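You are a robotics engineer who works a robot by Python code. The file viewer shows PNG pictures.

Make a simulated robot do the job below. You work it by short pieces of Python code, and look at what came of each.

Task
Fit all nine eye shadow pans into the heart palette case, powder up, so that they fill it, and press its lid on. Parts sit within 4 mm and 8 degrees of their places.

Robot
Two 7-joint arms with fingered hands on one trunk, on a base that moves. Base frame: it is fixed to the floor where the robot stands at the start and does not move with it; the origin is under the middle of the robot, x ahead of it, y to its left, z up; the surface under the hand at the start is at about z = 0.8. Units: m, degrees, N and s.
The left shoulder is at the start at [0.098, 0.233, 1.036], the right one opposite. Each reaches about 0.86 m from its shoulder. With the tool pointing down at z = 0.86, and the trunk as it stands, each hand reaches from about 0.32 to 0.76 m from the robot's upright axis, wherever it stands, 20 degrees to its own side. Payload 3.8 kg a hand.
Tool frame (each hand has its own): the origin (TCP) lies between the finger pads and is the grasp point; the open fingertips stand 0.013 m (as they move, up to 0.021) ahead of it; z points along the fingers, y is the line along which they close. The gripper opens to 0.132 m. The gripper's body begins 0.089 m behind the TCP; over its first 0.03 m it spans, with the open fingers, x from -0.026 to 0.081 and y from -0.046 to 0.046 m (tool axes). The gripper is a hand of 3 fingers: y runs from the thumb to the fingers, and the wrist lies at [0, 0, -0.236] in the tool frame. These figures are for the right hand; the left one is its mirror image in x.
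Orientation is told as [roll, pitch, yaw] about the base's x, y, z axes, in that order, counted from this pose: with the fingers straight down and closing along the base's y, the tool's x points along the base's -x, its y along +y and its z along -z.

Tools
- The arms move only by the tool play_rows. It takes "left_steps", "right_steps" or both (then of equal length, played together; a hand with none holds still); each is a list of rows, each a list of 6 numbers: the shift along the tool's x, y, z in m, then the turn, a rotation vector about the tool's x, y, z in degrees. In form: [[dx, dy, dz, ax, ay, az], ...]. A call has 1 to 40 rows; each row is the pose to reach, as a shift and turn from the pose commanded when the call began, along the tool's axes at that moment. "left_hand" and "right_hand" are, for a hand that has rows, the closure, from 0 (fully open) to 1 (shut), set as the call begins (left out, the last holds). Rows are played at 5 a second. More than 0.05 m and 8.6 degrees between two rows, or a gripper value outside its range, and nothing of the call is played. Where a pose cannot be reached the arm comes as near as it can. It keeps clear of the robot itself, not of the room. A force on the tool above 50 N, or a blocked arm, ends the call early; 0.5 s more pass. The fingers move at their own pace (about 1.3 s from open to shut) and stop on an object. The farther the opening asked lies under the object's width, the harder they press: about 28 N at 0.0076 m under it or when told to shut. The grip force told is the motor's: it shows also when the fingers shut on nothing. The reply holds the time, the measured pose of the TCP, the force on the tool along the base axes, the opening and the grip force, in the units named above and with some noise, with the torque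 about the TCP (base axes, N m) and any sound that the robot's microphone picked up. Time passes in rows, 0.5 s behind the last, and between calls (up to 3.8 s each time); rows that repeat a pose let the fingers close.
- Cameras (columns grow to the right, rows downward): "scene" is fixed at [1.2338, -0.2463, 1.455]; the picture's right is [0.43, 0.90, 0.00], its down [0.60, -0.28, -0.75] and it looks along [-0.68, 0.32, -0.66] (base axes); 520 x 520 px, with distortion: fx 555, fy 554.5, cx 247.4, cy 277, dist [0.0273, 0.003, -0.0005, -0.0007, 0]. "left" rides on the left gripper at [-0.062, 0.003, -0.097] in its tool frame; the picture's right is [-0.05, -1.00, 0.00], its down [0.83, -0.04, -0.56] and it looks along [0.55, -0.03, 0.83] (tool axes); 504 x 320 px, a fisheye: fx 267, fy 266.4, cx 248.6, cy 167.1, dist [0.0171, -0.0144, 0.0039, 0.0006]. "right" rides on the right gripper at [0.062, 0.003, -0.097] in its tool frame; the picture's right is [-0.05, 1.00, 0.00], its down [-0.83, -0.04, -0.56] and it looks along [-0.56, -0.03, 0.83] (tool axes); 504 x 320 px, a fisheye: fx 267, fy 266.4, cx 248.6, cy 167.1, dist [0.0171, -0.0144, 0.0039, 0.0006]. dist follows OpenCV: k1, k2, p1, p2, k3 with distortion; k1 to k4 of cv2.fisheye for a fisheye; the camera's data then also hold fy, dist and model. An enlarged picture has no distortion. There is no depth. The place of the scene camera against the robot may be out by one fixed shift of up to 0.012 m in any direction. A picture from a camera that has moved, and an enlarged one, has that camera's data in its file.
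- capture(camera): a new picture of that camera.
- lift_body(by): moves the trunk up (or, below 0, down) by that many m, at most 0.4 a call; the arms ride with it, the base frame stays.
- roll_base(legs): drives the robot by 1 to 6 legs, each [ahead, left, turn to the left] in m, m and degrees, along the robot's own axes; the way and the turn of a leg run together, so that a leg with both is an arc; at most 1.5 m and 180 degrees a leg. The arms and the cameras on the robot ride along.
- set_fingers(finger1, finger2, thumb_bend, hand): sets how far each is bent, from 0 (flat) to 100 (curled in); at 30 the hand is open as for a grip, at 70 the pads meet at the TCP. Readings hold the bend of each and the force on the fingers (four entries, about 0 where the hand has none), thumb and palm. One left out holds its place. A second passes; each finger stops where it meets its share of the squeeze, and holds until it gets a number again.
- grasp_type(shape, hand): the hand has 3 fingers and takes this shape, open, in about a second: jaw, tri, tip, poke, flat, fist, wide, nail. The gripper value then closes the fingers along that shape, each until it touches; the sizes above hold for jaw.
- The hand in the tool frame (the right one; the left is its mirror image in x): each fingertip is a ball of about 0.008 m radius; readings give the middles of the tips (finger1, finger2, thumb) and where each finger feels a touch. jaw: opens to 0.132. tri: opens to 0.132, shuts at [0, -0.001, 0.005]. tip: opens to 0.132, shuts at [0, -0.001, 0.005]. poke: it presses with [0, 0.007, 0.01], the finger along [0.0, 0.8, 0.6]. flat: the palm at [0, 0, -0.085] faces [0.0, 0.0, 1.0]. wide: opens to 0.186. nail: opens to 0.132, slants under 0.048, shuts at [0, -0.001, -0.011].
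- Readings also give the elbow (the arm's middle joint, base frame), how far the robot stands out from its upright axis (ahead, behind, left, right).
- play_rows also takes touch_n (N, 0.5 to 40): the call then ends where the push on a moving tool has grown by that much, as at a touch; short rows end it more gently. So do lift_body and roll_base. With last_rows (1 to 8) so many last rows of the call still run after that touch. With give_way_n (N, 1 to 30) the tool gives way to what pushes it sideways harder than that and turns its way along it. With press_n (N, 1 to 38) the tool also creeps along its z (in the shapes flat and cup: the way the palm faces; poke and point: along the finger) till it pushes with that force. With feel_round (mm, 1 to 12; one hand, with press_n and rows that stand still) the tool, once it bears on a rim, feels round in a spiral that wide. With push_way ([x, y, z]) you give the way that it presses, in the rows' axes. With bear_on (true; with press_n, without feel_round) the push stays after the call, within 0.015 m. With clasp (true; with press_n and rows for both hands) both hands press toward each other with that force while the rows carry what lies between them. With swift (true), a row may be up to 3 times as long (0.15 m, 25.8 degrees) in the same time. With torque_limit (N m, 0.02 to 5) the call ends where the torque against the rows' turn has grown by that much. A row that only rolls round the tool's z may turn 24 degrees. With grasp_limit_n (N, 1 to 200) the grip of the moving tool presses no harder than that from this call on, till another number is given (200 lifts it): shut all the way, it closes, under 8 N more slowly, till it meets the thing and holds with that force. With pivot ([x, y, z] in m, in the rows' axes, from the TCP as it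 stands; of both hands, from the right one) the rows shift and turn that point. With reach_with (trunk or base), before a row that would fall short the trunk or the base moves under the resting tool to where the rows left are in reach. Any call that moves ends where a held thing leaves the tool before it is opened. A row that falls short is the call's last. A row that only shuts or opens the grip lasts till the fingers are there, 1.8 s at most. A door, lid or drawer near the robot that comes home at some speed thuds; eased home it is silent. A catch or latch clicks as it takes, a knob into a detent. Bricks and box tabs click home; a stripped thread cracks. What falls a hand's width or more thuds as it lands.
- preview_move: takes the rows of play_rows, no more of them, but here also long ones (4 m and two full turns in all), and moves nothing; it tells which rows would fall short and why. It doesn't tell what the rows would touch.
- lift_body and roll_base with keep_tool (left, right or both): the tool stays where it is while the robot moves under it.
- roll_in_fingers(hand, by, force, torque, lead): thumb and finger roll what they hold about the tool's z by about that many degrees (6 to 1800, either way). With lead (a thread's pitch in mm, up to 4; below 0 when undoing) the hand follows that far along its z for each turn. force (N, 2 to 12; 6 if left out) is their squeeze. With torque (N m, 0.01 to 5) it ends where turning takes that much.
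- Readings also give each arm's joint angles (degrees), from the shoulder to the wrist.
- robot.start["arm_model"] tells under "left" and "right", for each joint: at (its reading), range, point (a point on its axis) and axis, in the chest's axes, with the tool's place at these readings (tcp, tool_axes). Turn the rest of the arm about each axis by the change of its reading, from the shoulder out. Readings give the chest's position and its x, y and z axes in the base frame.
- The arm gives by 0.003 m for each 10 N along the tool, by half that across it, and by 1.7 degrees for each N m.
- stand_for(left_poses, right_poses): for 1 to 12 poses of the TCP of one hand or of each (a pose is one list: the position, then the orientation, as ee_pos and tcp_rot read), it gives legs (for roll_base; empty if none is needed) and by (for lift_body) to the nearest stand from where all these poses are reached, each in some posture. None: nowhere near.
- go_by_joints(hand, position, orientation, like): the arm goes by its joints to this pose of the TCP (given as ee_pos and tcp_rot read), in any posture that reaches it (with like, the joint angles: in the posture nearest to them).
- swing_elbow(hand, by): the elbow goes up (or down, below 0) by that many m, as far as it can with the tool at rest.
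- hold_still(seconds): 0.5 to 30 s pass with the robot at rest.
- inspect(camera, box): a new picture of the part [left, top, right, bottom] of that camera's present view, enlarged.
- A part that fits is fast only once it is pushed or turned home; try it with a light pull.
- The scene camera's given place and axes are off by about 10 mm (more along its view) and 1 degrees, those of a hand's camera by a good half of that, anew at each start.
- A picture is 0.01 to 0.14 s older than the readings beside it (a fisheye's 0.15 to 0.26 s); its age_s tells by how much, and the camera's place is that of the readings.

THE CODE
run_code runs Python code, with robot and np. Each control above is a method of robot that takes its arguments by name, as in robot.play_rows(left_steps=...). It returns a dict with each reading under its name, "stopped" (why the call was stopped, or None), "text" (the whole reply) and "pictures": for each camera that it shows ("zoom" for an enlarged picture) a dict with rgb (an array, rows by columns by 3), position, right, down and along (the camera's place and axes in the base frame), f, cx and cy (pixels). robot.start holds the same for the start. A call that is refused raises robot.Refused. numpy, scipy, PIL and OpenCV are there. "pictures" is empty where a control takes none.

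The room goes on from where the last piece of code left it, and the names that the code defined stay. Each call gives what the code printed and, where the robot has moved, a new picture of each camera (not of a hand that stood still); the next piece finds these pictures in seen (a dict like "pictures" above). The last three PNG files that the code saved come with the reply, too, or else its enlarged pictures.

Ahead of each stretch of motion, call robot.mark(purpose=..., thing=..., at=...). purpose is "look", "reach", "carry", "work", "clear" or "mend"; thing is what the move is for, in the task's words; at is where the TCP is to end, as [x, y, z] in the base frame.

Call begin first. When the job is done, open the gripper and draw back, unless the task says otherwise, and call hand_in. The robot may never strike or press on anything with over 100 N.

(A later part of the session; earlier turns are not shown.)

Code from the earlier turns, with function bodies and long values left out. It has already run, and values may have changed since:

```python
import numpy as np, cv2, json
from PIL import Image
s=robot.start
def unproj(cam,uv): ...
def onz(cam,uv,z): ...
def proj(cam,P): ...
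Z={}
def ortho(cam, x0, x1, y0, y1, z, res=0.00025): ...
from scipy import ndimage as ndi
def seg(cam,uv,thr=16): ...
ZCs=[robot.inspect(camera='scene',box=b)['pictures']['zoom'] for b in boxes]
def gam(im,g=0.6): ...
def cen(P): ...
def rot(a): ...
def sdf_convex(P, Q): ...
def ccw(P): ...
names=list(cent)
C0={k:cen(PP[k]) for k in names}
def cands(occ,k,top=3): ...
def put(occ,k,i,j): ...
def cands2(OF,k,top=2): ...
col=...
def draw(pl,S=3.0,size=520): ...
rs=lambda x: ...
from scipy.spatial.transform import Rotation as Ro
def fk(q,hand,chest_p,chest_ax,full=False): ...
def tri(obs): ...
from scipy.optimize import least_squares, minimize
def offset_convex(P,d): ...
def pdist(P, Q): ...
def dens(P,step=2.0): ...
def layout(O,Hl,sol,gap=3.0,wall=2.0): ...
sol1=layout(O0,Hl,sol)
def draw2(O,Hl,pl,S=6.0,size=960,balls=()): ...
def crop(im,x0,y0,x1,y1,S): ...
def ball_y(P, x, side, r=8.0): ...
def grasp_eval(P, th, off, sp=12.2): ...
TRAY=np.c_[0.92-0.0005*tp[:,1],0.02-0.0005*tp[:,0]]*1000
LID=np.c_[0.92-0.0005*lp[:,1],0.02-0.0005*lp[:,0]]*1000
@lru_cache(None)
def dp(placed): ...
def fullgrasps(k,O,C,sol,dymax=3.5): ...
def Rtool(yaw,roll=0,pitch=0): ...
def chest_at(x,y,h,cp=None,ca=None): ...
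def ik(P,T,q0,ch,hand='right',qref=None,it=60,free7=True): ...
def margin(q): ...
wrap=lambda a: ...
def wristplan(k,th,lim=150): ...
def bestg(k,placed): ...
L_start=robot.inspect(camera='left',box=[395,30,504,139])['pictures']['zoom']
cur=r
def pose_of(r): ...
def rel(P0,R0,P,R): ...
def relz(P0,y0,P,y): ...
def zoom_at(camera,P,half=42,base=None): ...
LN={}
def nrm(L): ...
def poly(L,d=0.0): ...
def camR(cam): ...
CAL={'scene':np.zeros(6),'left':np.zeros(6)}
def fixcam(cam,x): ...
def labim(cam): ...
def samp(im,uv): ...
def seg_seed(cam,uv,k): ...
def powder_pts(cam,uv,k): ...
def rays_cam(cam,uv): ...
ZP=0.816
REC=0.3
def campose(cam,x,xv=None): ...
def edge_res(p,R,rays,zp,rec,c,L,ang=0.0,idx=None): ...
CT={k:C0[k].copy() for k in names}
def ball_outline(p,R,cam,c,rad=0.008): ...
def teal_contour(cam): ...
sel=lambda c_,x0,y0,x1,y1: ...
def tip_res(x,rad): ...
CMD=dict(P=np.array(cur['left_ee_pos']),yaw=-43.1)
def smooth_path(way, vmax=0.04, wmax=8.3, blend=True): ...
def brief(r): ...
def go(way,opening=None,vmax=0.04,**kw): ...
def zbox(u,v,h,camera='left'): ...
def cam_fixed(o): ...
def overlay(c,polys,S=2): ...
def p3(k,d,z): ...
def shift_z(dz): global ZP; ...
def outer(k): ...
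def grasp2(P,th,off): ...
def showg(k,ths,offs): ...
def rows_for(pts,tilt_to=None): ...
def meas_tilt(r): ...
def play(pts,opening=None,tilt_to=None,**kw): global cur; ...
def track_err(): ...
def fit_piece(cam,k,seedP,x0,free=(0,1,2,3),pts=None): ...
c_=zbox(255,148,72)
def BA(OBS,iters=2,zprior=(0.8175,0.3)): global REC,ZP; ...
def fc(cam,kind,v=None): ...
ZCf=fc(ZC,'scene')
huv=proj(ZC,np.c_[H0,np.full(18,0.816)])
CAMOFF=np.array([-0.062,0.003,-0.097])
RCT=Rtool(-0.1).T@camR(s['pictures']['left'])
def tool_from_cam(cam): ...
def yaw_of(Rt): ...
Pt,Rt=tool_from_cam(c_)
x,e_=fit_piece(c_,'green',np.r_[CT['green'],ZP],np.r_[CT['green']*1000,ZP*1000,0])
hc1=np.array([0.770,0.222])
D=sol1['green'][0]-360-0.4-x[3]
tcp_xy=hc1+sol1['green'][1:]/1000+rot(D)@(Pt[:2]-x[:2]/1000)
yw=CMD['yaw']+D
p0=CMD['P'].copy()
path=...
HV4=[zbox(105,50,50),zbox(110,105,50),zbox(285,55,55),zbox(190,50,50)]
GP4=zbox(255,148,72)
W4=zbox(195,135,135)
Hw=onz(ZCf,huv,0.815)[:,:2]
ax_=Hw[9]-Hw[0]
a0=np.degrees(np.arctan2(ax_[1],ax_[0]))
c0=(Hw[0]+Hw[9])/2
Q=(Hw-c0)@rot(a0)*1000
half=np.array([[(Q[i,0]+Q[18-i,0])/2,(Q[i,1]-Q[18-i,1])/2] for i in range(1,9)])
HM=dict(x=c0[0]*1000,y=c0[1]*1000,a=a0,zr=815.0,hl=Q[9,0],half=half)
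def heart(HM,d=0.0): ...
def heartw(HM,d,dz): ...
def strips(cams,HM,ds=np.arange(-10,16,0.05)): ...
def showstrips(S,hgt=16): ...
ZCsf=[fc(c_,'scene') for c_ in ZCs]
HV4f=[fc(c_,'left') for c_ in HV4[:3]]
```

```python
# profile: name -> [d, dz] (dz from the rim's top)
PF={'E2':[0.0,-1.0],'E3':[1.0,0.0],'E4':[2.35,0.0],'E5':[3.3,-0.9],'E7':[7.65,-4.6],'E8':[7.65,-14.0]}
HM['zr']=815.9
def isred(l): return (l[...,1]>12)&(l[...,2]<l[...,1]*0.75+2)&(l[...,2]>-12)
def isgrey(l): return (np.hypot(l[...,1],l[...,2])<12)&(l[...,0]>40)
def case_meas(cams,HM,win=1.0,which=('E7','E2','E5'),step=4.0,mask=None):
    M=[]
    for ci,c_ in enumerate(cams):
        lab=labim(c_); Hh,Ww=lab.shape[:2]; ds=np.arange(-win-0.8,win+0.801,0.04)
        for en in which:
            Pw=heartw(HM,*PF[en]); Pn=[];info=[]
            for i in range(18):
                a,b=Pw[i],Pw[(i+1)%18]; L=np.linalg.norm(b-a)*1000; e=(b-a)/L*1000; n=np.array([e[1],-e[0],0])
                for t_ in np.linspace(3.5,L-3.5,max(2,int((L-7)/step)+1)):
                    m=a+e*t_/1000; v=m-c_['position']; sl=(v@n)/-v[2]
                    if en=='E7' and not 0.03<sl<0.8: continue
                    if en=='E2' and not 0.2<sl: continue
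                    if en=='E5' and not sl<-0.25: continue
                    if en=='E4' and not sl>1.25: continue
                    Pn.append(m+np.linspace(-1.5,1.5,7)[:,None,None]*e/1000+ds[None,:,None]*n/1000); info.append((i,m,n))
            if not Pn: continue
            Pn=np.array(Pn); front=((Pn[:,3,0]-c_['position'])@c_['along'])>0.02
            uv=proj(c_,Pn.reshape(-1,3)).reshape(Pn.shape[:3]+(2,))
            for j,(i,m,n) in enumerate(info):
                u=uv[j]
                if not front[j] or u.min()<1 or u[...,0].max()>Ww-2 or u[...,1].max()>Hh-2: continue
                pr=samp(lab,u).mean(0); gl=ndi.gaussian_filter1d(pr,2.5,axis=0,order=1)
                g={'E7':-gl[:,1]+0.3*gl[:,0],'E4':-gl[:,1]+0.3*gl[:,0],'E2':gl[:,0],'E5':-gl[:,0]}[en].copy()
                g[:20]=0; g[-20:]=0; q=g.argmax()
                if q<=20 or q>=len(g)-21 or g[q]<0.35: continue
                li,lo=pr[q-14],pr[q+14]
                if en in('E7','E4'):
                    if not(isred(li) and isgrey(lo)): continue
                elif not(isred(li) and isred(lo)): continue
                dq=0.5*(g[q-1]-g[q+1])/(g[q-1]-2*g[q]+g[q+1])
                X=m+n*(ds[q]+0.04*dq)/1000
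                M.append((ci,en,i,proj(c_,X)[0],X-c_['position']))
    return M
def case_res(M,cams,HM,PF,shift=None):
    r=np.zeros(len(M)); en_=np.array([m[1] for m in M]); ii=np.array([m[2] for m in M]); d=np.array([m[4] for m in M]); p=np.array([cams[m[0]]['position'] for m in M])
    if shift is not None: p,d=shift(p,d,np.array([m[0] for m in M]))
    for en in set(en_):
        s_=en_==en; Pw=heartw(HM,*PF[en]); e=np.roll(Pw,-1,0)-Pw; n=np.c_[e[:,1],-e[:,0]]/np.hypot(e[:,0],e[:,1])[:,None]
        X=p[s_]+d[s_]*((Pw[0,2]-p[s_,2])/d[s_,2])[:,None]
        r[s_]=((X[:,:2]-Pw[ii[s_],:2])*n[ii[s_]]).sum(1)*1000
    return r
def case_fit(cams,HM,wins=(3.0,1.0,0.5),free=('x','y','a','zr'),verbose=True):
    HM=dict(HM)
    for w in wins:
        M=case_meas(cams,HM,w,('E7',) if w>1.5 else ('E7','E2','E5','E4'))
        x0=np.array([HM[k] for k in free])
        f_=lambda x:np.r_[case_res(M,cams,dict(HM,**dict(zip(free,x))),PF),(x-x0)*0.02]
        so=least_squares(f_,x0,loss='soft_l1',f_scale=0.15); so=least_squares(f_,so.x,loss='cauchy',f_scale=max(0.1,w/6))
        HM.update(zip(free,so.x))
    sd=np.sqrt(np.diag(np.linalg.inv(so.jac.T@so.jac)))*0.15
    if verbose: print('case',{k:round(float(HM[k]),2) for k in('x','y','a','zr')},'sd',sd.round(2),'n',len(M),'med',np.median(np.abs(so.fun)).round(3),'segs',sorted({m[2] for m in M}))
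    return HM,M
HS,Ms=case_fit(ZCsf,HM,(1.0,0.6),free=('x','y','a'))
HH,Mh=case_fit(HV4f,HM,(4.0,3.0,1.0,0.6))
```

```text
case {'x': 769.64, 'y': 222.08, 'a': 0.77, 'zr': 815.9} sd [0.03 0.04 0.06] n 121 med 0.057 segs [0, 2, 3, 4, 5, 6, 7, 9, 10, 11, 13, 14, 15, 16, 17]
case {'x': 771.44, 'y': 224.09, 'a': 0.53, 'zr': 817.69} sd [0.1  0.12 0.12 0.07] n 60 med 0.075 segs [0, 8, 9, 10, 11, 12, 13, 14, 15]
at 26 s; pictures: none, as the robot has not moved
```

```python
def joint_case(sets,zfix,iters=2):
    # sets: list of [cams,HMv]; shape shared; zr of set 0 fixed
    global PF
    for it in range(iters):
        Ms=[case_meas(c_,h,0.5,('E7','E2','E5','E4'),3.0) for c_,h in sets]
        h0=sets[0][1]
        x0=np.r_[h0['hl'],h0['half'].ravel(),PF['E2'][1],PF['E4'][0],PF['E5'][0],PF['E7'],np.concatenate([[h[k] for k in('x','y','a','zr')] for _,h in sets])]
        def un(x):
            pf=dict(PF); pf['E2']=[0,x[17]]; pf['E4']=[x[18],0]; pf['E5']=[x[19],PF['E5'][1]]; pf['E7']=list(x[20:22])
            return pf,[dict(hl=x[0],half=x[1:17].reshape(8,2),**dict(zip(('x','y','a','zr'),x[22+4*j:26+4*j]))) for j in range(len(sets))]
        def f_(x):
            pf,hs=un(x)
            return np.concatenate([case_res(M,c_,h,pf) for M,(c_,_),h in zip(Ms,sets,hs)]+[[(x[25]-zfix)*1.0,(x[17]+1)*0.3],(x-x0)*0.01])
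        so=least_squares(f_,x0,loss='soft_l1',f_scale=0.1); PF,hs=un(so.x)
        for j in range(len(sets)): sets[j][1]=hs[j]
    print(np.median(np.abs(so.fun)).round(3),{k:np.round(v,2).tolist() for k,v in PF.items()})
    for _,h in sets: print({k:round(float(h[k]),2) for k in('x','y','a','zr')})
    P=heart(hs[0]); e=np.roll(P,-1,0)-P
    print(P[:10].round(2).tolist()); print(np.hypot(*e.T).round(2)[:9],np.degrees(np.arctan2(e[:,1],e[:,0])).round(1)[:9])
sets=[[ZCsf,HS],[HV4f,HH]]
joint_case(sets,815.9)
HS,HH=sets[0][1],sets[1][1]
O1={k:outer(k) for k in names}
sol2=layout(O1,heart(HS),{k:sol1[k] for k in names},gap=2.2,wall=2.2)
print({k:v.round(1).tolist() for k,v in sol2.items()})
Image.fromarray(draw2(O1,heart(HS),sol2)).save('m.png')
```

```text
0.017 {'E2': [0.0, -1.34], 'E3': [1.0, 0.0], 'E4': [2.35, 0.0], 'E5': [3.38, -0.9], 'E7': [7.72, -5.42], 'E8': [7.65, -14.0]}
{'x': 769.5, 'y': 222.33, 'a': 0.72, 'zr': 815.9}
{'x': 771.29, 'y': 224.2, 'a': 0.6, 'zr': 817.73}
[[-60.7, 0.0], [2.86, -64.27], [17.18, -72.66], [33.89, -75.06], [50.08, -70.92], [63.63, -60.82], [72.25, -46.36], [74.66, -29.69], [70.53, -13.25], [60.7, 0.0]]
[90.39 16.6  16.87 16.71 16.91 16.83 16.85 16.95 16.5 ] [-45.3 -30.3  -8.2  14.3  36.7  59.2  81.8 104.1 126.6]
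{'black-red': 0.92, 'black-brown': 0.52, 'black-blue': 0.89, 'black-cream': 6.93, 'black-green': 0.83, 'brown-red': 0.78, 'brown-orange': 0.89, 'brown-pink': 0.87, 'blue-brown': 0.89, 'blue-orange': 0.83, 'cream-red': 0.88, 'cream-purple': 0.95, 'cream-green': 0.89, 'cream-pink': 1.01, 'green-red': 2.6, 'pink-red': 0.97, 'pink-purple': 0.92}
{'red': 19.31, 'black': 0.46, 'purple': 0.85, 'brown': 0.41, 'orange': 0.84, 'blue': 0.89, 'cream': 0.85, 'green': 0.85, 'pink': 0.73}
{'red': [181.9, 15.9, 7.2], 'black': [181.2, -7.1, -17.7], 'purple': [188.5, 46.4, 49.2], 'brown': [29.0, 48.0, -17.2], 'orange': [166.3, 40.6, -54.8], 'blue': [191.6, 3.7, -50.0], 'cream': [145.1, 6.6, 44.2], 'green': [259.3, -31.7, 2.3], 'pink': [61.4, 53.5, 21.9]}
at 26 s; pictures: m.png
```

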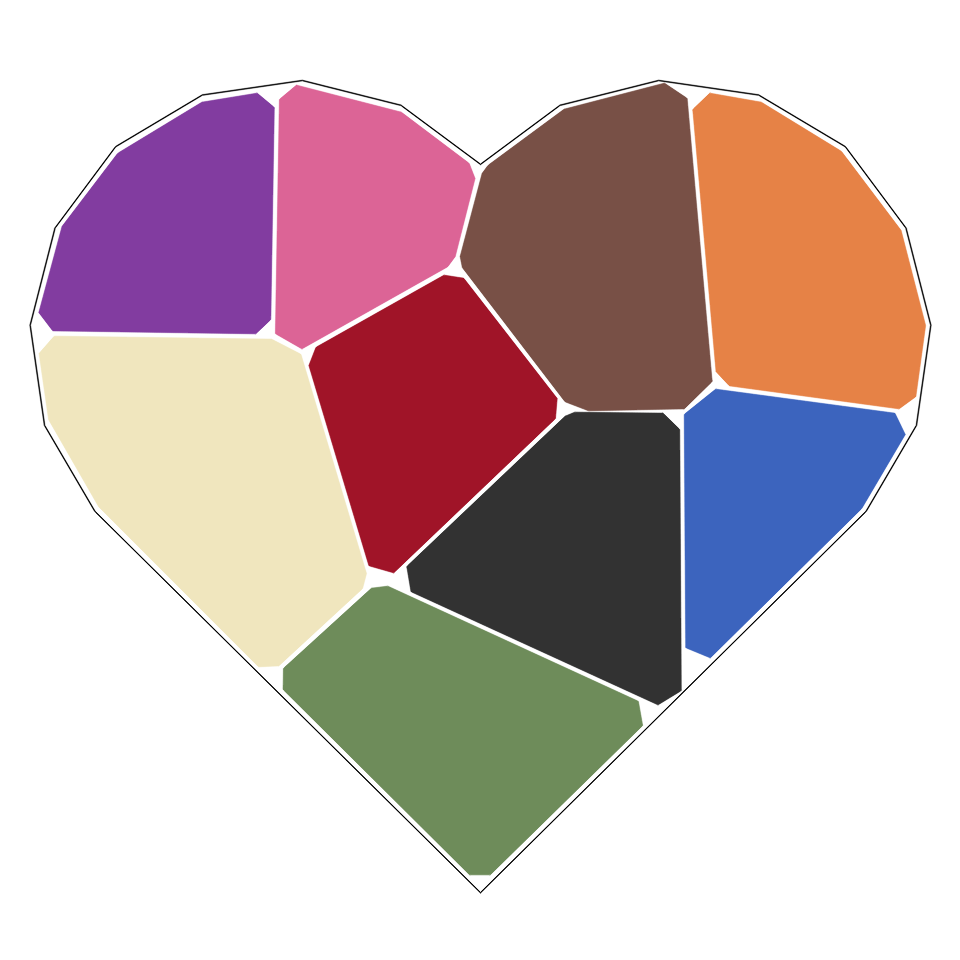

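```python
HL=heart(HS)
sol3=layout(O1,HL,sol2,gap=2.6,wall=1.75)
def fit_piece6(cam,k,x0,pts=None):
    # x: cx,cy,z (mm), angle, tilt about x, tilt about y (deg), in the picture's frame
    cf=fc(cam,'left')
    uv=powder_pts(cam,proj(cf,np.array(x0[:3])/1000)[0],k) if pts is None else pts
    rays=rays_cam(cam,uv); p,R=campose(cam,CAL['left'])
    def f_(x):
        T=Ro.from_rotvec(np.radians([x[4],x[5],0])).as_matrix(); c=x[:3]/1000
        return edge_res(T.T@(p-c),T.T@R,rays,0.0,REC,np.zeros(2),LN[k],x[3])[0]
    x0=np.r_[x0[:4],0,0]
    s4=least_squares(lambda v:f_(np.r_[v,0,0]),x0[:4],loss='soft_l1',f_scale=0.1)
    s4=least_squares(lambda v:f_(np.r_[v,0,0]),s4.x,loss='cauchy',f_scale=0.06)
    s6=least_squares(f_,np.r_[s4.x,0,0],loss='cauchy',f_scale=0.06)
    print(k,'flat',s4.x.round(2),np.median(np.abs(s4.fun)).round(3),'| tilt fit',s6.x.round(2),np.median(np.abs(s6.fun)).round(3),'n',len(uv))
    return s4.x,s6.x
def correction(cam,k,xp,H,sol):
    Pt,Rt=tool_from_cam(cam)
    tc=np.array([H['x'],H['y']])+rot(H['a'])@sol[k][1:]; dA=wrap(H['a']+sol[k][0]-xp[3])
    new=tc+rot(dA)@(Pt[:2]*1000-xp[:2]); d=new-Pt[:2]*1000
    print('shift',d.round(2),'turn %.2f'%dA,'pan top over rim %.1f'%(xp[2]-H['zr']))
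    return d/1000,dA,xp[2]-H['zr']
Pt,Rt=tool_from_cam(GP4)
xp,xp6=fit_piece6(GP4,'green',np.r_[hc1*1000+sol1['green'][1:],Pt[2]*1000-4.3,sol1['green'][0]])
d_,dA,hgt=correction(GP4,'green',xp,HH,sol3)
p1=np.r_[CMD['P'][:2]+d_,CMD['P'][2]-(hgt-12.5-3.5)/1000]; yw=CMD['yaw']+dA
path=smooth_path([(CMD['P'],CMD['yaw']),(p1+[0,0,0.010],yw),(p1,yw)],vmax=0.012)
play(path+[path[-1]]*3);
```

```text
{'black-red': 1.29, 'black-brown': 1.07, 'black-blue': 1.25, 'black-green': 1.21, 'brown-red': 1.11, 'brown-orange': 1.23, 'brown-pink': 1.16, 'blue-brown': 1.54, 'blue-orange': 1.2, 'cream-red': 1.21, 'cream-purple': 1.3, 'cream-green': 1.35, 'cream-pink': 1.83, 'green-red': 3.23, 'pink-red': 1.37, 'pink-purple': 1.29}
{'red': 19.24, 'black': 0.21, 'purple': 0.4, 'brown': -0.0, 'orange': 0.4, 'blue': 0.44, 'cream': 0.39, 'green': 0.45, 'pink': 0.21}
green flat [739.18 223.73 863.12 258.78] 0.087 | tilt fit [739.36 223.73 863.42 259.4   -0.91   0.25] 0.069 n 173
shift [-0.27  2.4 ] turn 1.19 pan top over rim 45.4
t 27.4 pos [0.7369, 0.2302, 0.8349] rot [-0.1, 0.2, -46.3] F [0.0, 0.1, -0.3] open 0.0442 grip 9.2 ff [4.7, 4.5, 0.0, 0.0, 9.0, 0.1] 
  tips [[-0.0118, 0.0296, 0.005], [0.0122, 0.0303, 0.004], [-0.0001, -0.0311, 0.0039]] q [116.5, 128.5, -94.6, 110.9, -76.5, 80.7, -87.1] chest [0.1464, 0.043, 1.0254] base [0.1076, 0.0813, -43.1] stop: None
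   ["left joints allow a turn about the tool's z of: [80.0, -260.0]", 'stops so far: 1']
at 27 s; pictures: scene, left
```

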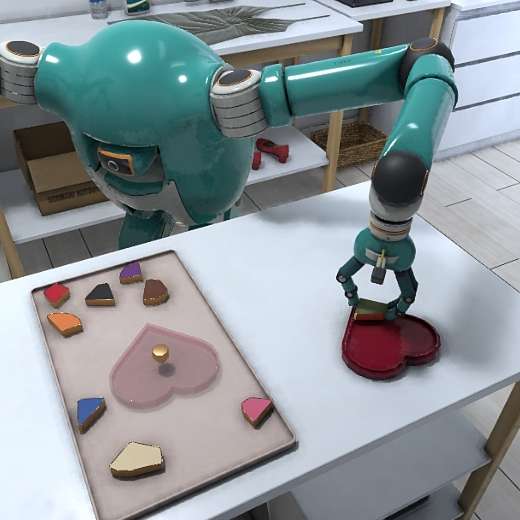

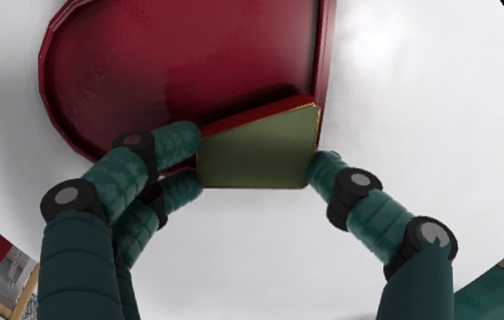

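```python
def piece_world(k,x,d=0.0,dz=0.0):
    P=poly(LN[k],d)@rot(x[3]).T; P=np.c_[P,np.full(len(P),dz)]
    if len(x)>4: P=P@Ro.from_rotvec(np.radians([x[4],x[5],0])).as_matrix().T
    return (P+np.array(x[:3]))/1000
def isteal(l): return (l[...,1]<-7)&(l[...,2]<8)
def guided_pts(cams,k,x,win=0.7,step=1.0):
    out=[]
    Pw=piece_world(k,x); ds=np.arange(-win-0.6,win+0.6,0.025); pts=[];nn=[]
    for i in range(len(Pw)):
        a,b=Pw[i],Pw[(i+1)%len(Pw)]; L=np.linalg.norm(b-a)*1000
        if L<2.0: continue
        e=(b-a)/L*1000; n=np.array([e[1],-e[0],0])
        for t_ in np.linspace(0.9,L-0.9,max(1,int(L/step))): pts.append((a+e*t_/1000,e,n))
    m=np.array([p[0] for p in pts]); e=np.array([p[1] for p in pts]); n=np.array([p[2] for p in pts])
    X=m[:,None,None]+np.linspace(-.3,.3,3)[None,:,None,None]*e[:,None,None]/1000+ds[None,None,:,None]*n[:,None,None]/1000
    for c_ in cams:
        lab=labim(c_); Hh,Ww=lab.shape[:2]
        uv=proj(c_,X.reshape(-1,3)).reshape(X.shape[:3]+(2,))
        ok=(uv.min((1,2,3))>1)&(uv[...,0].max((1,2))<Ww-2)&(uv[...,1].max((1,2))<Hh-2)
        if not ok.any(): continue
        S=samp(lab,uv.reshape(len(m),-1,2)).reshape(len(m),3,len(ds),3).mean(1)
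        ref=S[:,:12].mean(1); hue=np.median(ref[ok],0)
        D=np.linalg.norm((S-ref[:,None])*[0.8,1,1],axis=-1)
        for i in np.where(ok)[0]:
            if isteal(S[i]).any() or np.linalg.norm((ref[i]-hue)[1:])>14: continue
            j0=np.argmax(D[i]>4)
            if D[i,j0]<=4 or j0<14 or j0>len(ds)-14: continue
            pk=D[i,j0:j0+12].max(); j=np.argmax(D[i]>pk/2)
            tt=ds[j-1]+0.025*(pk/2-D[i,j-1])/(D[i,j]-D[i,j-1])
            out.append((c_['position'],m[i]+n[i]*tt/1000-c_['position']))
    return np.array(out)
def pres(k,x,PD,L=None):
    T=Ro.from_rotvec(np.radians([x[4],x[5],0])).as_matrix() if len(x)>4 else np.eye(3)
    return edge_res(T.T@(PD[0,0]-np.array(x[:3])/1000),T.T,PD[:,1],0.0,REC,np.zeros(2),LN[k] if L is None else L,x[3])[0]
def track(cams,k,x0,wins=(2.0,0.8,0.5),verbose=True,zprior=None):
    x=np.array(x0[:4],float)
    for w in wins:
        PD=guided_pts(cams,k,x,w); xi=x.copy()
        f_=lambda v:np.r_[pres(k,v,PD),(v-xi)*0.01,[] if zprior is None else (v[2]-zprior)*3]
        so=least_squares(f_,x,loss='soft_l1',f_scale=0.1); so=least_squares(f_,so.x,loss='cauchy',f_scale=0.06); x=so.x
    s6=least_squares(lambda v:pres(k,v,PD),np.r_[x,0,0],loss='cauchy',f_scale=0.06)
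    if verbose: print(k,'flat',x.round(2),np.median(np.abs(so.fun)).round(3),'| tilt fit',s6.x.round(2),np.median(np.abs(s6.fun)).round(3),'n',len(PD))
    return x,s6.x,PD
track([fc(c_,'left')],'green',np.r_[CT['green']*1000,817.3,0]) if False else None
x4,_,_=track([fc(GP4,'left')],'green',xp); correction(GP4,'green',x4,HH,sol3)
GP5=zbox(255,148,72); HV5=[zbox(80,50,50),zbox(85,120,55),zbox(320,55,55),zbox(190,165,42)]
HV5f=[fc(c_,'left') for c_ in HV5]; GP5f=fc(GP5,'left')
Pt,Rt=tool_from_cam(GP5); print(Pt,yaw_of(Rt),CMD)
x5,_,_=track([GP5f],'green',np.r_[x4[:2]+d_*1000,Pt[2]*1000-4.3,x4[3]+dA])
H5,M5=case_fit(HV5f+[GP5f],HH,(2.0,1.0,0.5))
correction(GP5,'green',x5,H5,sol3)
W5=fc(zbox(190,150,150),'left')
Image.fromarray(overlay(dict(W5,rgb=gam(W5['rgb'])),[(heartw(H5,*PF['E2']),(0,255,255)),(heartw(H5,*PF['E7']),(0,0,255)),(piece_world('green',x5,1.0),(255,255,0))],2)).save('m.png')
```

```text
green flat [739.1  223.77 862.97 258.84] 0.016 | tilt fit [738.9  223.83 862.63 258.88   0.22   0.47] 0.014 n 129
shift [-0.18  2.37] turn 1.13 pan top over rim 45.2
[0.73696497 0.23168958 0.83657135] -46.47182925293723 {'P': array([0.73524373, 0.23207096, 0.83860922]), 'yaw': -46.254330247135925, 'tilt': array([0., 0.])}
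green flat [739.92 226.36 832.56 259.75] 0.019 | tilt fit [739.75 226.41 832.25 259.83   0.13   0.47] 0.013 n 129
case {'x': 771.97, 'y': 224.84, 'a': 0.63, 'zr': 816.98} sd [0.05 0.06 0.07 0.03] n 68 med 0.014 segs [0, 8, 10, 11, 12, 13, 14, 15, 17]
shift [-0.25  0.45] turn 0.25 pan top over rim 15.6
at 27 s; pictures: m.png
```

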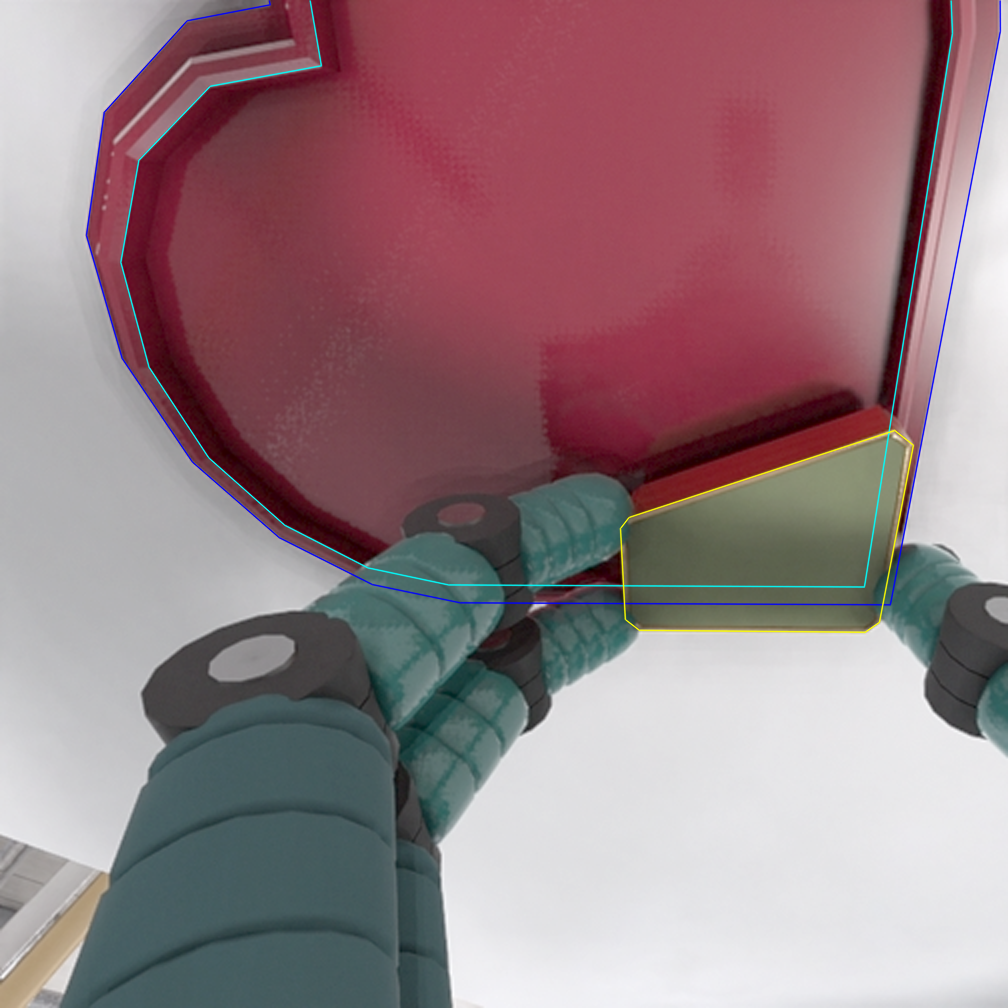

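```python
def lower(d_,dA,dz,touch=2.0,extra=0.8):
    p=CMD['P'].copy(); yw=CMD['yaw']+dA; xy=p[:2]+d_; zs=[]; z=0.0; tot=dz+extra
    while z<tot-1e-6:
        z=min(tot,z+(1.0 if z==0 else 2.0 if z<tot-5.5 else 1.0)); zs.append(z)
    path=[np.r_[xy,p[2]-z/1000,yw] for z in zs]; path+=[path[-1]]
    tilt=CMD['tilt'].copy(); Pm=np.array(cur['left_ee_pos'])
    r=play(path,touch_n=touch)
    if r['stopped']:
        went=Pm[2]-r['left_ee_pos'][2]
        CMD['P']=np.r_[xy,p[2]-went]; CMD['yaw']=yw; CMD['tilt']=tilt
    print('went down %.1f of %.1f'%((Pm[2]-r['left_ee_pos'][2])*1000,dz)); return r
d_,dA,hgt=correction(GP5,'green',x5,H5,sol3)
lower(d_,dA,hgt-7.0);
def look_inhand(k,xg,H,boxes):
    gp=zbox(255,148,72); hv=[zbox(*b) for b in boxes]; gpf=fc(gp,'left'); hvf=[fc(c_,'left') for c_ in hv]
    Pt,Rt=tool_from_cam(gp)
    x,x6,_=track([gpf],k,np.r_[xg[:2],Pt[2]*1000-4.3,xg[3]])
    H2,M=case_fit(hvf+[gpf],H,(2.0,1.0,0.5))
    return gp,x,H2
gp,x6_,H6=look_inhand('green',x5,H5,[(70,50,50),(75,125,55),(330,55,55),(190,175,42)])
correction(gp,'green',x6_,H6,sol3)
Image.fromarray(gam(gp['rgb'])).save('m.png')
```

```text
shift [-0.25  0.45] turn 0.25 pan top over rim 15.6
t 29.1 pos [0.7352, 0.2309, 0.8316] rot [0.0, 0.2, -46.4] F [0.3, -0.8, 0.4] open 0.044 grip 9.1 ff [4.3, 5.4, 0.0, 0.1, 9.0, 0.0] 
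  tips [[-0.0126, 0.0301, 0.0059], [0.0122, 0.0303, 0.004], [-0.0001, -0.0311, 0.0039]] q [116.1, 128.5, -94.9, 111.2, -76.7, 79.9, -87.0] chest [0.1464, 0.043, 1.0254] base [0.1076, 0.0813, -43.1] stop: stopped in row 6 (left hand): the force on the tool changed by as much as was asked; the commanded pose now lies on the row's line, as far along as the tool got
   ["left joints allow a turn about the tool's z of: [80.0, -260.0]", 'stops so far: 1', "stopped in row 6 (left hand): the force on the tool changed by as much as was asked; the commanded pose now lies on the row's line, as far along as the tool got"]
went down 3.3 of 8.6
green flat [737.84 226.19 828.7  259.9 ] 0.016 | tilt fit [735.81 226.36 823.9  260.77  -2.48  -0.54] 0.013 n 75
case {'x': 770.48, 'y': 224.53, 'a': 0.64, 'zr': 817.07} sd [0.05 0.07 0.08 0.04] n 64 med 0.015 segs [0, 8, 9, 10, 11, 12, 13, 14, 15]
shift [0.36 0.31] turn 0.12 pan top over rim 11.6
at 29 s; pictures: scene, left, m.png
```

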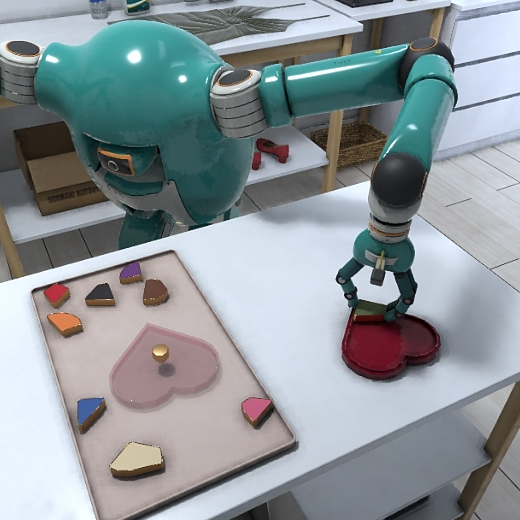

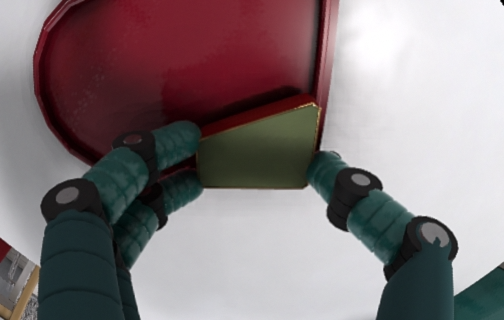

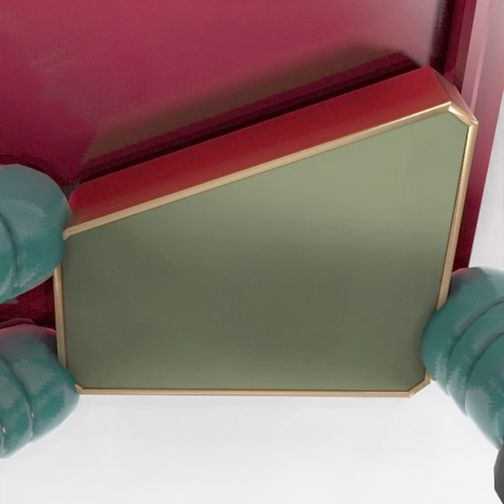

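```python
print([l for l in cur['text'].split('\n') if 'touch' in l or 'torque' in l or 'mean' in l])
a=zbox(378,312,32,'scene'); b=zbox(190,175,42); c=zbox(325,150,42)
Image.fromarray(np.hstack([gam(a['rgb'][:504,:504],0.7),gam(b['rgb']),gam(c['rgb'])])).save('m.png')
# thickness check from the lowest view
o=dict(cam=L_start,kind='left',v='L0'); c_=cam_fixed(o)
im1=crop(gam(L_start['rgb'],0.8),300,200,430,320,5)
im2=crop(gam(Z['black']['rgb'],0.8),230,260,360,380,5)
Image.fromarray(np.hstack([im1,im2])).save('c.png')
```

```text
['left_wrist_torque: [0.02, -0.02, 0.04]', 'left_touch: [[-0.0104, 0.0251, 0.0046], [0.0092, 0.0252, 0.0059], [0.0, -0.0243, 0.0048]]', 'right_wrist_torque: [-0.02, 0.02, -0.01]']
at 29 s; pictures: m.png, c.png
```

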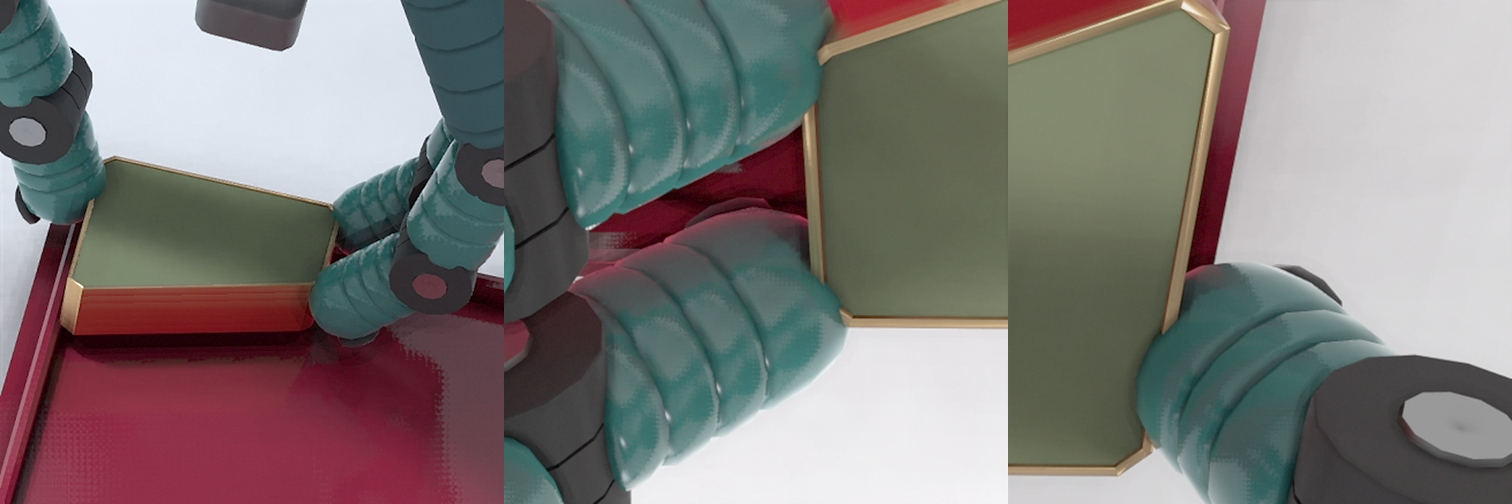

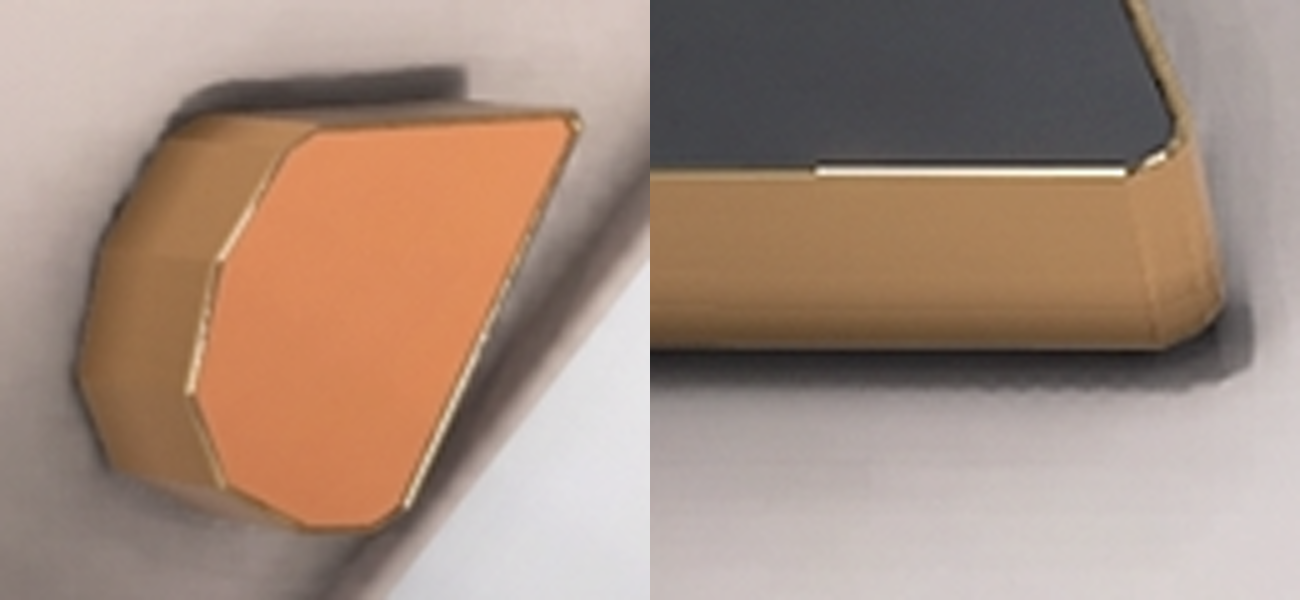

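```python
def release(k,w,up=0.03):
    p=CMD['P'].copy(); yw=CMD['yaw']
    robot.mark(purpose='clear',thing=k+' eye shadow pan',at=[float(v) for v in p+[0,0,up]])
    path=[np.r_[p+[0,0,0.0004],yw]]*3+smooth_path([(p+[0,0,0.0004],yw),(p+[0,0,up],yw)],vmax=0.012)
    return play(path,opening=w)
release('green',0.055)
gp=zbox(255,105,72); gpf=fc(gp,'left'); hv=[fc(zbox(*b),'left') for b in [(90,50,50),(100,115,55),(310,55,55),(255,150,60)]]
H7,M=case_fit(hv+[gpf],H6,(2.0,1.0,0.5))
x7,_,_=track([gpf],'green',np.r_[x6_[:2],H7['zr']+9.5,x6_[3]])
def in_case(k,x,H,sol=None):
    q=np.r_[wrap(x[3]-H['a']),rot(H['a']).T@(x[:2]-[H['x'],H['y']])]; sol=sol or sol3
    Wp=outer(k)@rot(q[0]).T+q[1:]
    print(k,'in case',q.round(2),'error: turn %.2f'%wrap(q[0]-sol[k][0]),(q[1:]-sol[k][1:]).round(2),'top over rim %.2f'%(x[2]-H['zr']),'wall gap %.2f'%-pdist(heart(H),Wp).max()); return q
in_case('green',x7,H7)
Image.fromarray(gam(gp['rgb'])).save('m.png')
```

```text
t 31.7 pos [0.7359, 0.2312, 0.862] rot [-0.2, 0.1, -46.3] F [0.2, 0.6, -0.2] open 0.0545 grip 0.1 ff [0.0, 0.0, 0.0, 0.1, 0.0, 0.0] 
  tips [[-0.0123, 0.0355, 0.0054], [0.0111, 0.0363, 0.0054], [0.0004, -0.0358, 0.0046]] q [116.6, 129.1, -90.1, 110.0, -74.9, 85.2, -87.4] chest [0.1464, 0.043, 1.0254] base [0.1076, 0.0813, -43.1] stop: None
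   ["left joints allow a turn about the tool's z of: [80.0, -260.0]", 'stops so far: 1']
case {'x': 771.14, 'y': 224.54, 'a': 0.66, 'zr': 820.79} sd [0.02 0.03 0.03 0.03] n 119 med 0.021 segs [0, 8, 9, 10, 11, 12, 13, 14, 15, 17]
green flat [739.21 226.33 828.44 260.98] 0.02 | tilt fit [739.17 226.34 828.32 260.93   0.19   0.16] 0.019 n 149
green in case [-99.68 -31.91   2.15] error: turn 0.95 [ 0.33 -0.19] top over rim 7.65 wall gap 0.42
at 32 s; pictures: scene, left, m.png
```

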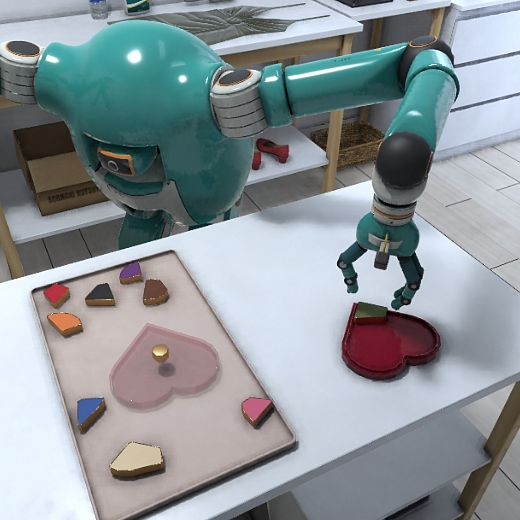

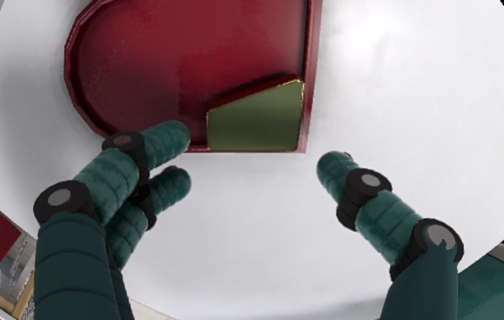

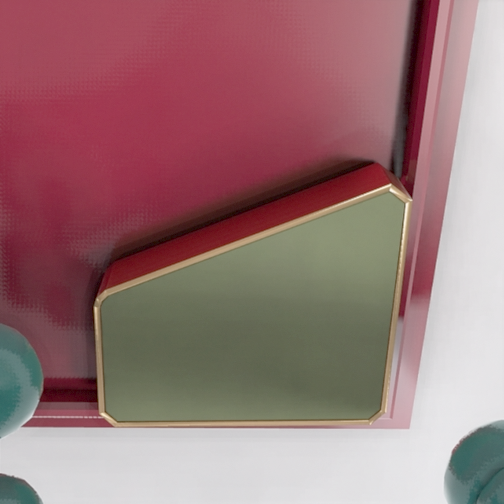

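```python
PLACED={'green':in_case('green',x7,H7)}
showg('purple',(38,42,46,72,75,78,81),(-3,-1.5,0,1.5,3))
def viewgrasp(k,G,size=500):
    S=3.2; im=np.full((size,size,3),255,np.uint8)
    f=lambda P:np.round(np.c_[size/2-P[:,1]*S*0.85,size/2-(P[:,0]-8)*S*0.85]*16).astype(np.int32)
    cv2.polylines(im,[f(HL)],True,(0,0,0),1,cv2.LINE_AA,4)
    for n,q in list(PLACED.items())+[(k,sol3[k])]: cv2.fillPoly(im,[f(outer(n)@rot(q[0]).T+q[1:])],col[n],cv2.LINE_AA,4)
    for b in G['balls']: cv2.circle(im,tuple(int(v) for v in f(np.array([b@rot(sol3[k][0]).T+sol3[k][1:]]))[0]),int(8*S*0.85*16),(0,120,120),1,cv2.LINE_AA,4)
    return im
Image.fromarray(np.hstack([viewgrasp('purple',grasp2(outer('purple'),th,off)) for th,off in((42,1.5),(78,1))])).save('m.png')
```

```text
green in case [-99.68 -31.91   2.15] error: turn 0.95 [ 0.33 -0.19] top over rim 7.65 wall gap 0.42
38 -3.0: dy 6.5 w 30.3 [ 47 -43   6] | -1.5: dy 3.5 w 30.1 [ 47 -43   6] | 0.0: dy 0.5 w 29.8 [ 47 -43   6] | 1.5: dy -2.5 w 29.5 [ 47 -43   6] | 3.0: dy -5.5 w 29.2 [ 47 -43   6]
42 -3.0: dy 7.6 w 30.7 [ 44 -39   2] | -1.5: dy 4.6 w 30.3 [ 51 -39   2] | 0.0: dy 1.5 w 29.9 [ 51 -39   2] | 1.5: dy -1.5 w 29.5 [ 51 -39   2] | 3.0: dy -4.6 w 29.1 [ 51 -39   2]
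46 -3.0: dy 8.0 w 31.0 [ 33 -35  -2] | -1.5: dy 5.7 w 30.9 [ 47 -35  -2] | 0.0: dy 2.7 w 30.4 [ 55 -35  -2] | 1.5: dy -0.5 w 29.9 [ 55 -35  -2] | 3.0: dy -3.7 w 29.4 [ 55 -35  -2]
72 -3.0: dy 3.6 w 34.6 [ -1  -9 -16] | -1.5: dy 3.3 w 35.0 [10 -9 -6] | 0.0: dy 2.6 w 35.0 [21 -9 -6] | 1.5: dy 1.7 w 34.9 [33 -9 -6] | 3.0: dy 0.4 w 34.6 [36 -9 -6]
75 -3.0: dy 2.4 w 34.9 [-6 -6 -9] | -1.5: dy 2.3 w 35.2 [ 4 -6 -9] | 0.0: dy 1.9 w 35.4 [15 -6 -9] | 1.5: dy 1.2 w 35.4 [26 -6 -9] | 3.0: dy 0.1 w 35.2 [39 -6 -9]
78 -3.0: dy 1.1 w 35.1 [ -3  -3 -12] | -1.5: dy 1.1 w 35.5 [ -2  -3 -12] | 0.0: dy 0.9 w 35.8 [  9  -3 -12] | 1.5: dy 0.5 w 35.9 [ 20  -3 -12] | 3.0: dy -0.3 w 35.9 [ 32  -3 -12]
81 -3.0: dy -0.2 w 35.5 [  0   0 -15] | -1.5: dy -0.2 w 35.9 [  0   0 -15] | 0.0: dy -0.2 w 36.2 [  3   0 -15] | 1.5: dy -0.4 w 36.5 [ 14   0 -15] | 3.0: dy -1.0 w 36.6 [ 26   0 -15]
at 32 s; pictures: m.png
```

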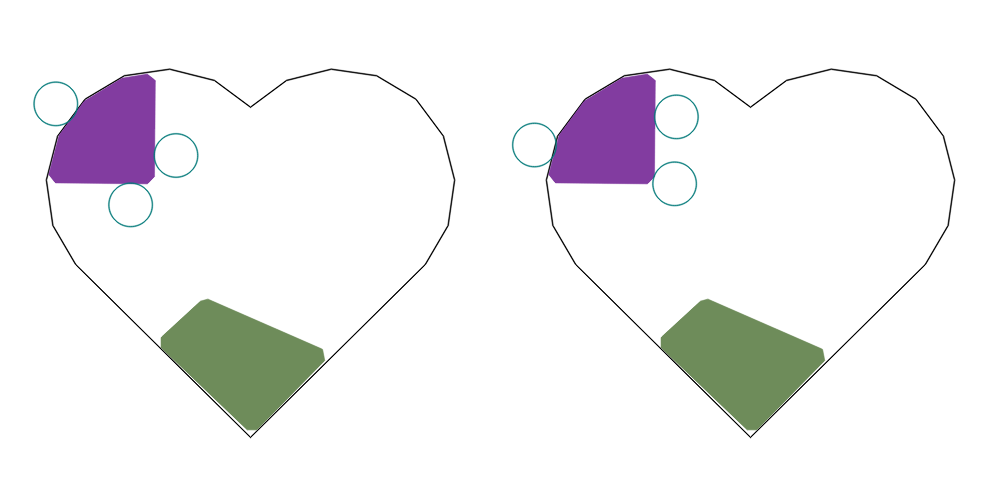

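```python
def tray_clear(k,G,op,left):
    B=np.vstack([G['balls'],G['balls']+G['yv']*np.array([[op],[op],[-op]])])+CT[k]*1000
    off=(np.mean([CT[n]-C0[n] for n in ([k])],0))*1000
    print('clearance: rim %.1f lid %.1f'%(np.abs(pdist(TRAY+off,B)).min(),pdist(LID+off,B).min()),{n:round(float(pdist(outer(n)+CT[n]*1000,B).min()),1) for n in left if n!=k and np.linalg.norm(CT[n]-CT[k])<0.1})
def left_on_tray(): return [n for n in names if n not in PLACED]
def approach(k,G,yaw,op=5.0,zt_=0.90,zh=0.862):
    tray_clear(k,G,op,left_on_tray())
    p=CT[k]+G['ctr']/1000; p0=CMD['P'].copy()
    robot.mark(purpose='reach',thing=k+' eye shadow pan',at=[float(p[0]),float(p[1]),0.824])
    u=(p-p0[:2]); u/=np.linalg.norm(u); dyaw=yaw-CMD['yaw']
    way=[(p0,CMD['yaw']),(np.r_[p0[:2]+u*0.05,zt_],CMD['yaw']+0.15*dyaw),(np.r_[p-u*0.02,zt_],yaw-0.05*dyaw),(np.r_[p,zh],yaw)]
    path=smooth_path(way,vmax=0.04)
    path+= [path[-1]]*3
    if len(path)>40: print('long',len(path))
    return play(path,opening=(G['w']+2*op)/1000,tilt_to=[0,0])
def zoom_piece(k,x,pad=1.25):
    capx=fc(robot.capture(camera='left')['pictures']['left'],'left')
    uv=proj(capx,piece_world(k,x,3.0)); lo,hi=uv.min(0),uv.max(0); c=(lo+hi)/2
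    return zbox(c[0],c[1],max(42,(hi-lo).max()/2*pad))
def find_piece(k,x0):
    cam=zoom_piece(k,x0,1.35); cf=fc(cam,'left')
    try:
        uv=powder_pts(cam,proj(cf,np.array(x0[:3])/1000)[0],k); rays=rays_cam(cam,uv); p,R=campose(cam,CAL['left'])
        so=least_squares(lambda v:np.r_[edge_res(p,R,rays,v[2]/1000,REC,v[:2]/1000,LN[k],v[3])[0],(v[2]-x0[2])*0.5],np.array(x0[:4],float),loss='soft_l1',f_scale=0.2); x1=so.x
    except Exception as e: print(e); x1=x0
    x,x6,PD=track([cf],k,x1)
    return cam,cf,x,PD
def refine_shape(k,x,PD,wz=1.0):
    L=LN[k]; x0=L[:,:2].ravel()
    f_=lambda v:np.r_[pres(k,x,PD,np.c_[v.reshape(-1,2),L[:,2]]),((v-x0).reshape(-1,2)*[0.03,0.15]).ravel()]
    so=least_squares(f_,x0,loss='soft_l1',f_scale=0.05); Ln=np.c_[so.x.reshape(-1,2),L[:,2]]
    print('shape change',np.round(pdist(poly(L),poly(Ln)),2),'med',np.median(np.abs(so.fun[:len(PD)])).round(3)); return Ln
k='purple'; G=grasp2(outer(k),42,0.7)
approach(k,G,-48)
cam,cf,x,PD=find_piece(k,np.r_[CT[k]*1000,817.5,0]); Ln=refine_shape(k,x,PD)
print(tool_from_cam(cam)[0],CMD)
Image.fromarray(overlay(cf,[(piece_world(k,x,1.0),(0,255,255))],1)).save('m.png')
```

```text
clearance: rim 8.8 lid 104.3 {'black': 42.2, 'brown': 10.3}
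t 35.2 pos [0.4622, -0.0976, 0.8605] rot [-0.2, 0.0, -47.8] F [-0.4, -0.1, -0.5] open 0.0405 grip 0.0 ff [0.1, 0.0, 0.1, 0.0, 0.1, 0.0] 
  tips [[-0.0122, 0.0275, 0.0049], [0.0119, 0.0275, 0.0058], [-0.0006, -0.0298, 0.0039]] q [127.2, 67.8, -78.8, 131.2, -75.4, 84.4, -3.6] chest [0.1456, 0.0437, 1.0246] base [0.1076, 0.0813, -43.1] stop: None
   ["left joints allow a turn about the tool's z of: [170.0, -180.0]", 'stops so far: 1']
purple flat [465.96 -93.58 816.57  -0.08] 0.009 | tilt fit [465.99 -93.59 816.64  -0.07  -0.26   0.08] 0.009 n 113
shape change [-0.   -0.    0.04  0.03  0.01 -0.01  0.02  0.01 -0.  ] med 0.007
[ 0.46212355 -0.09760373  0.86069506] {'P': array([ 0.46456588, -0.09832504,  0.862     ]), 'yaw': -48.0, 'tilt': array([0., 0.])}
at 35 s; pictures: scene, left, m.png
```

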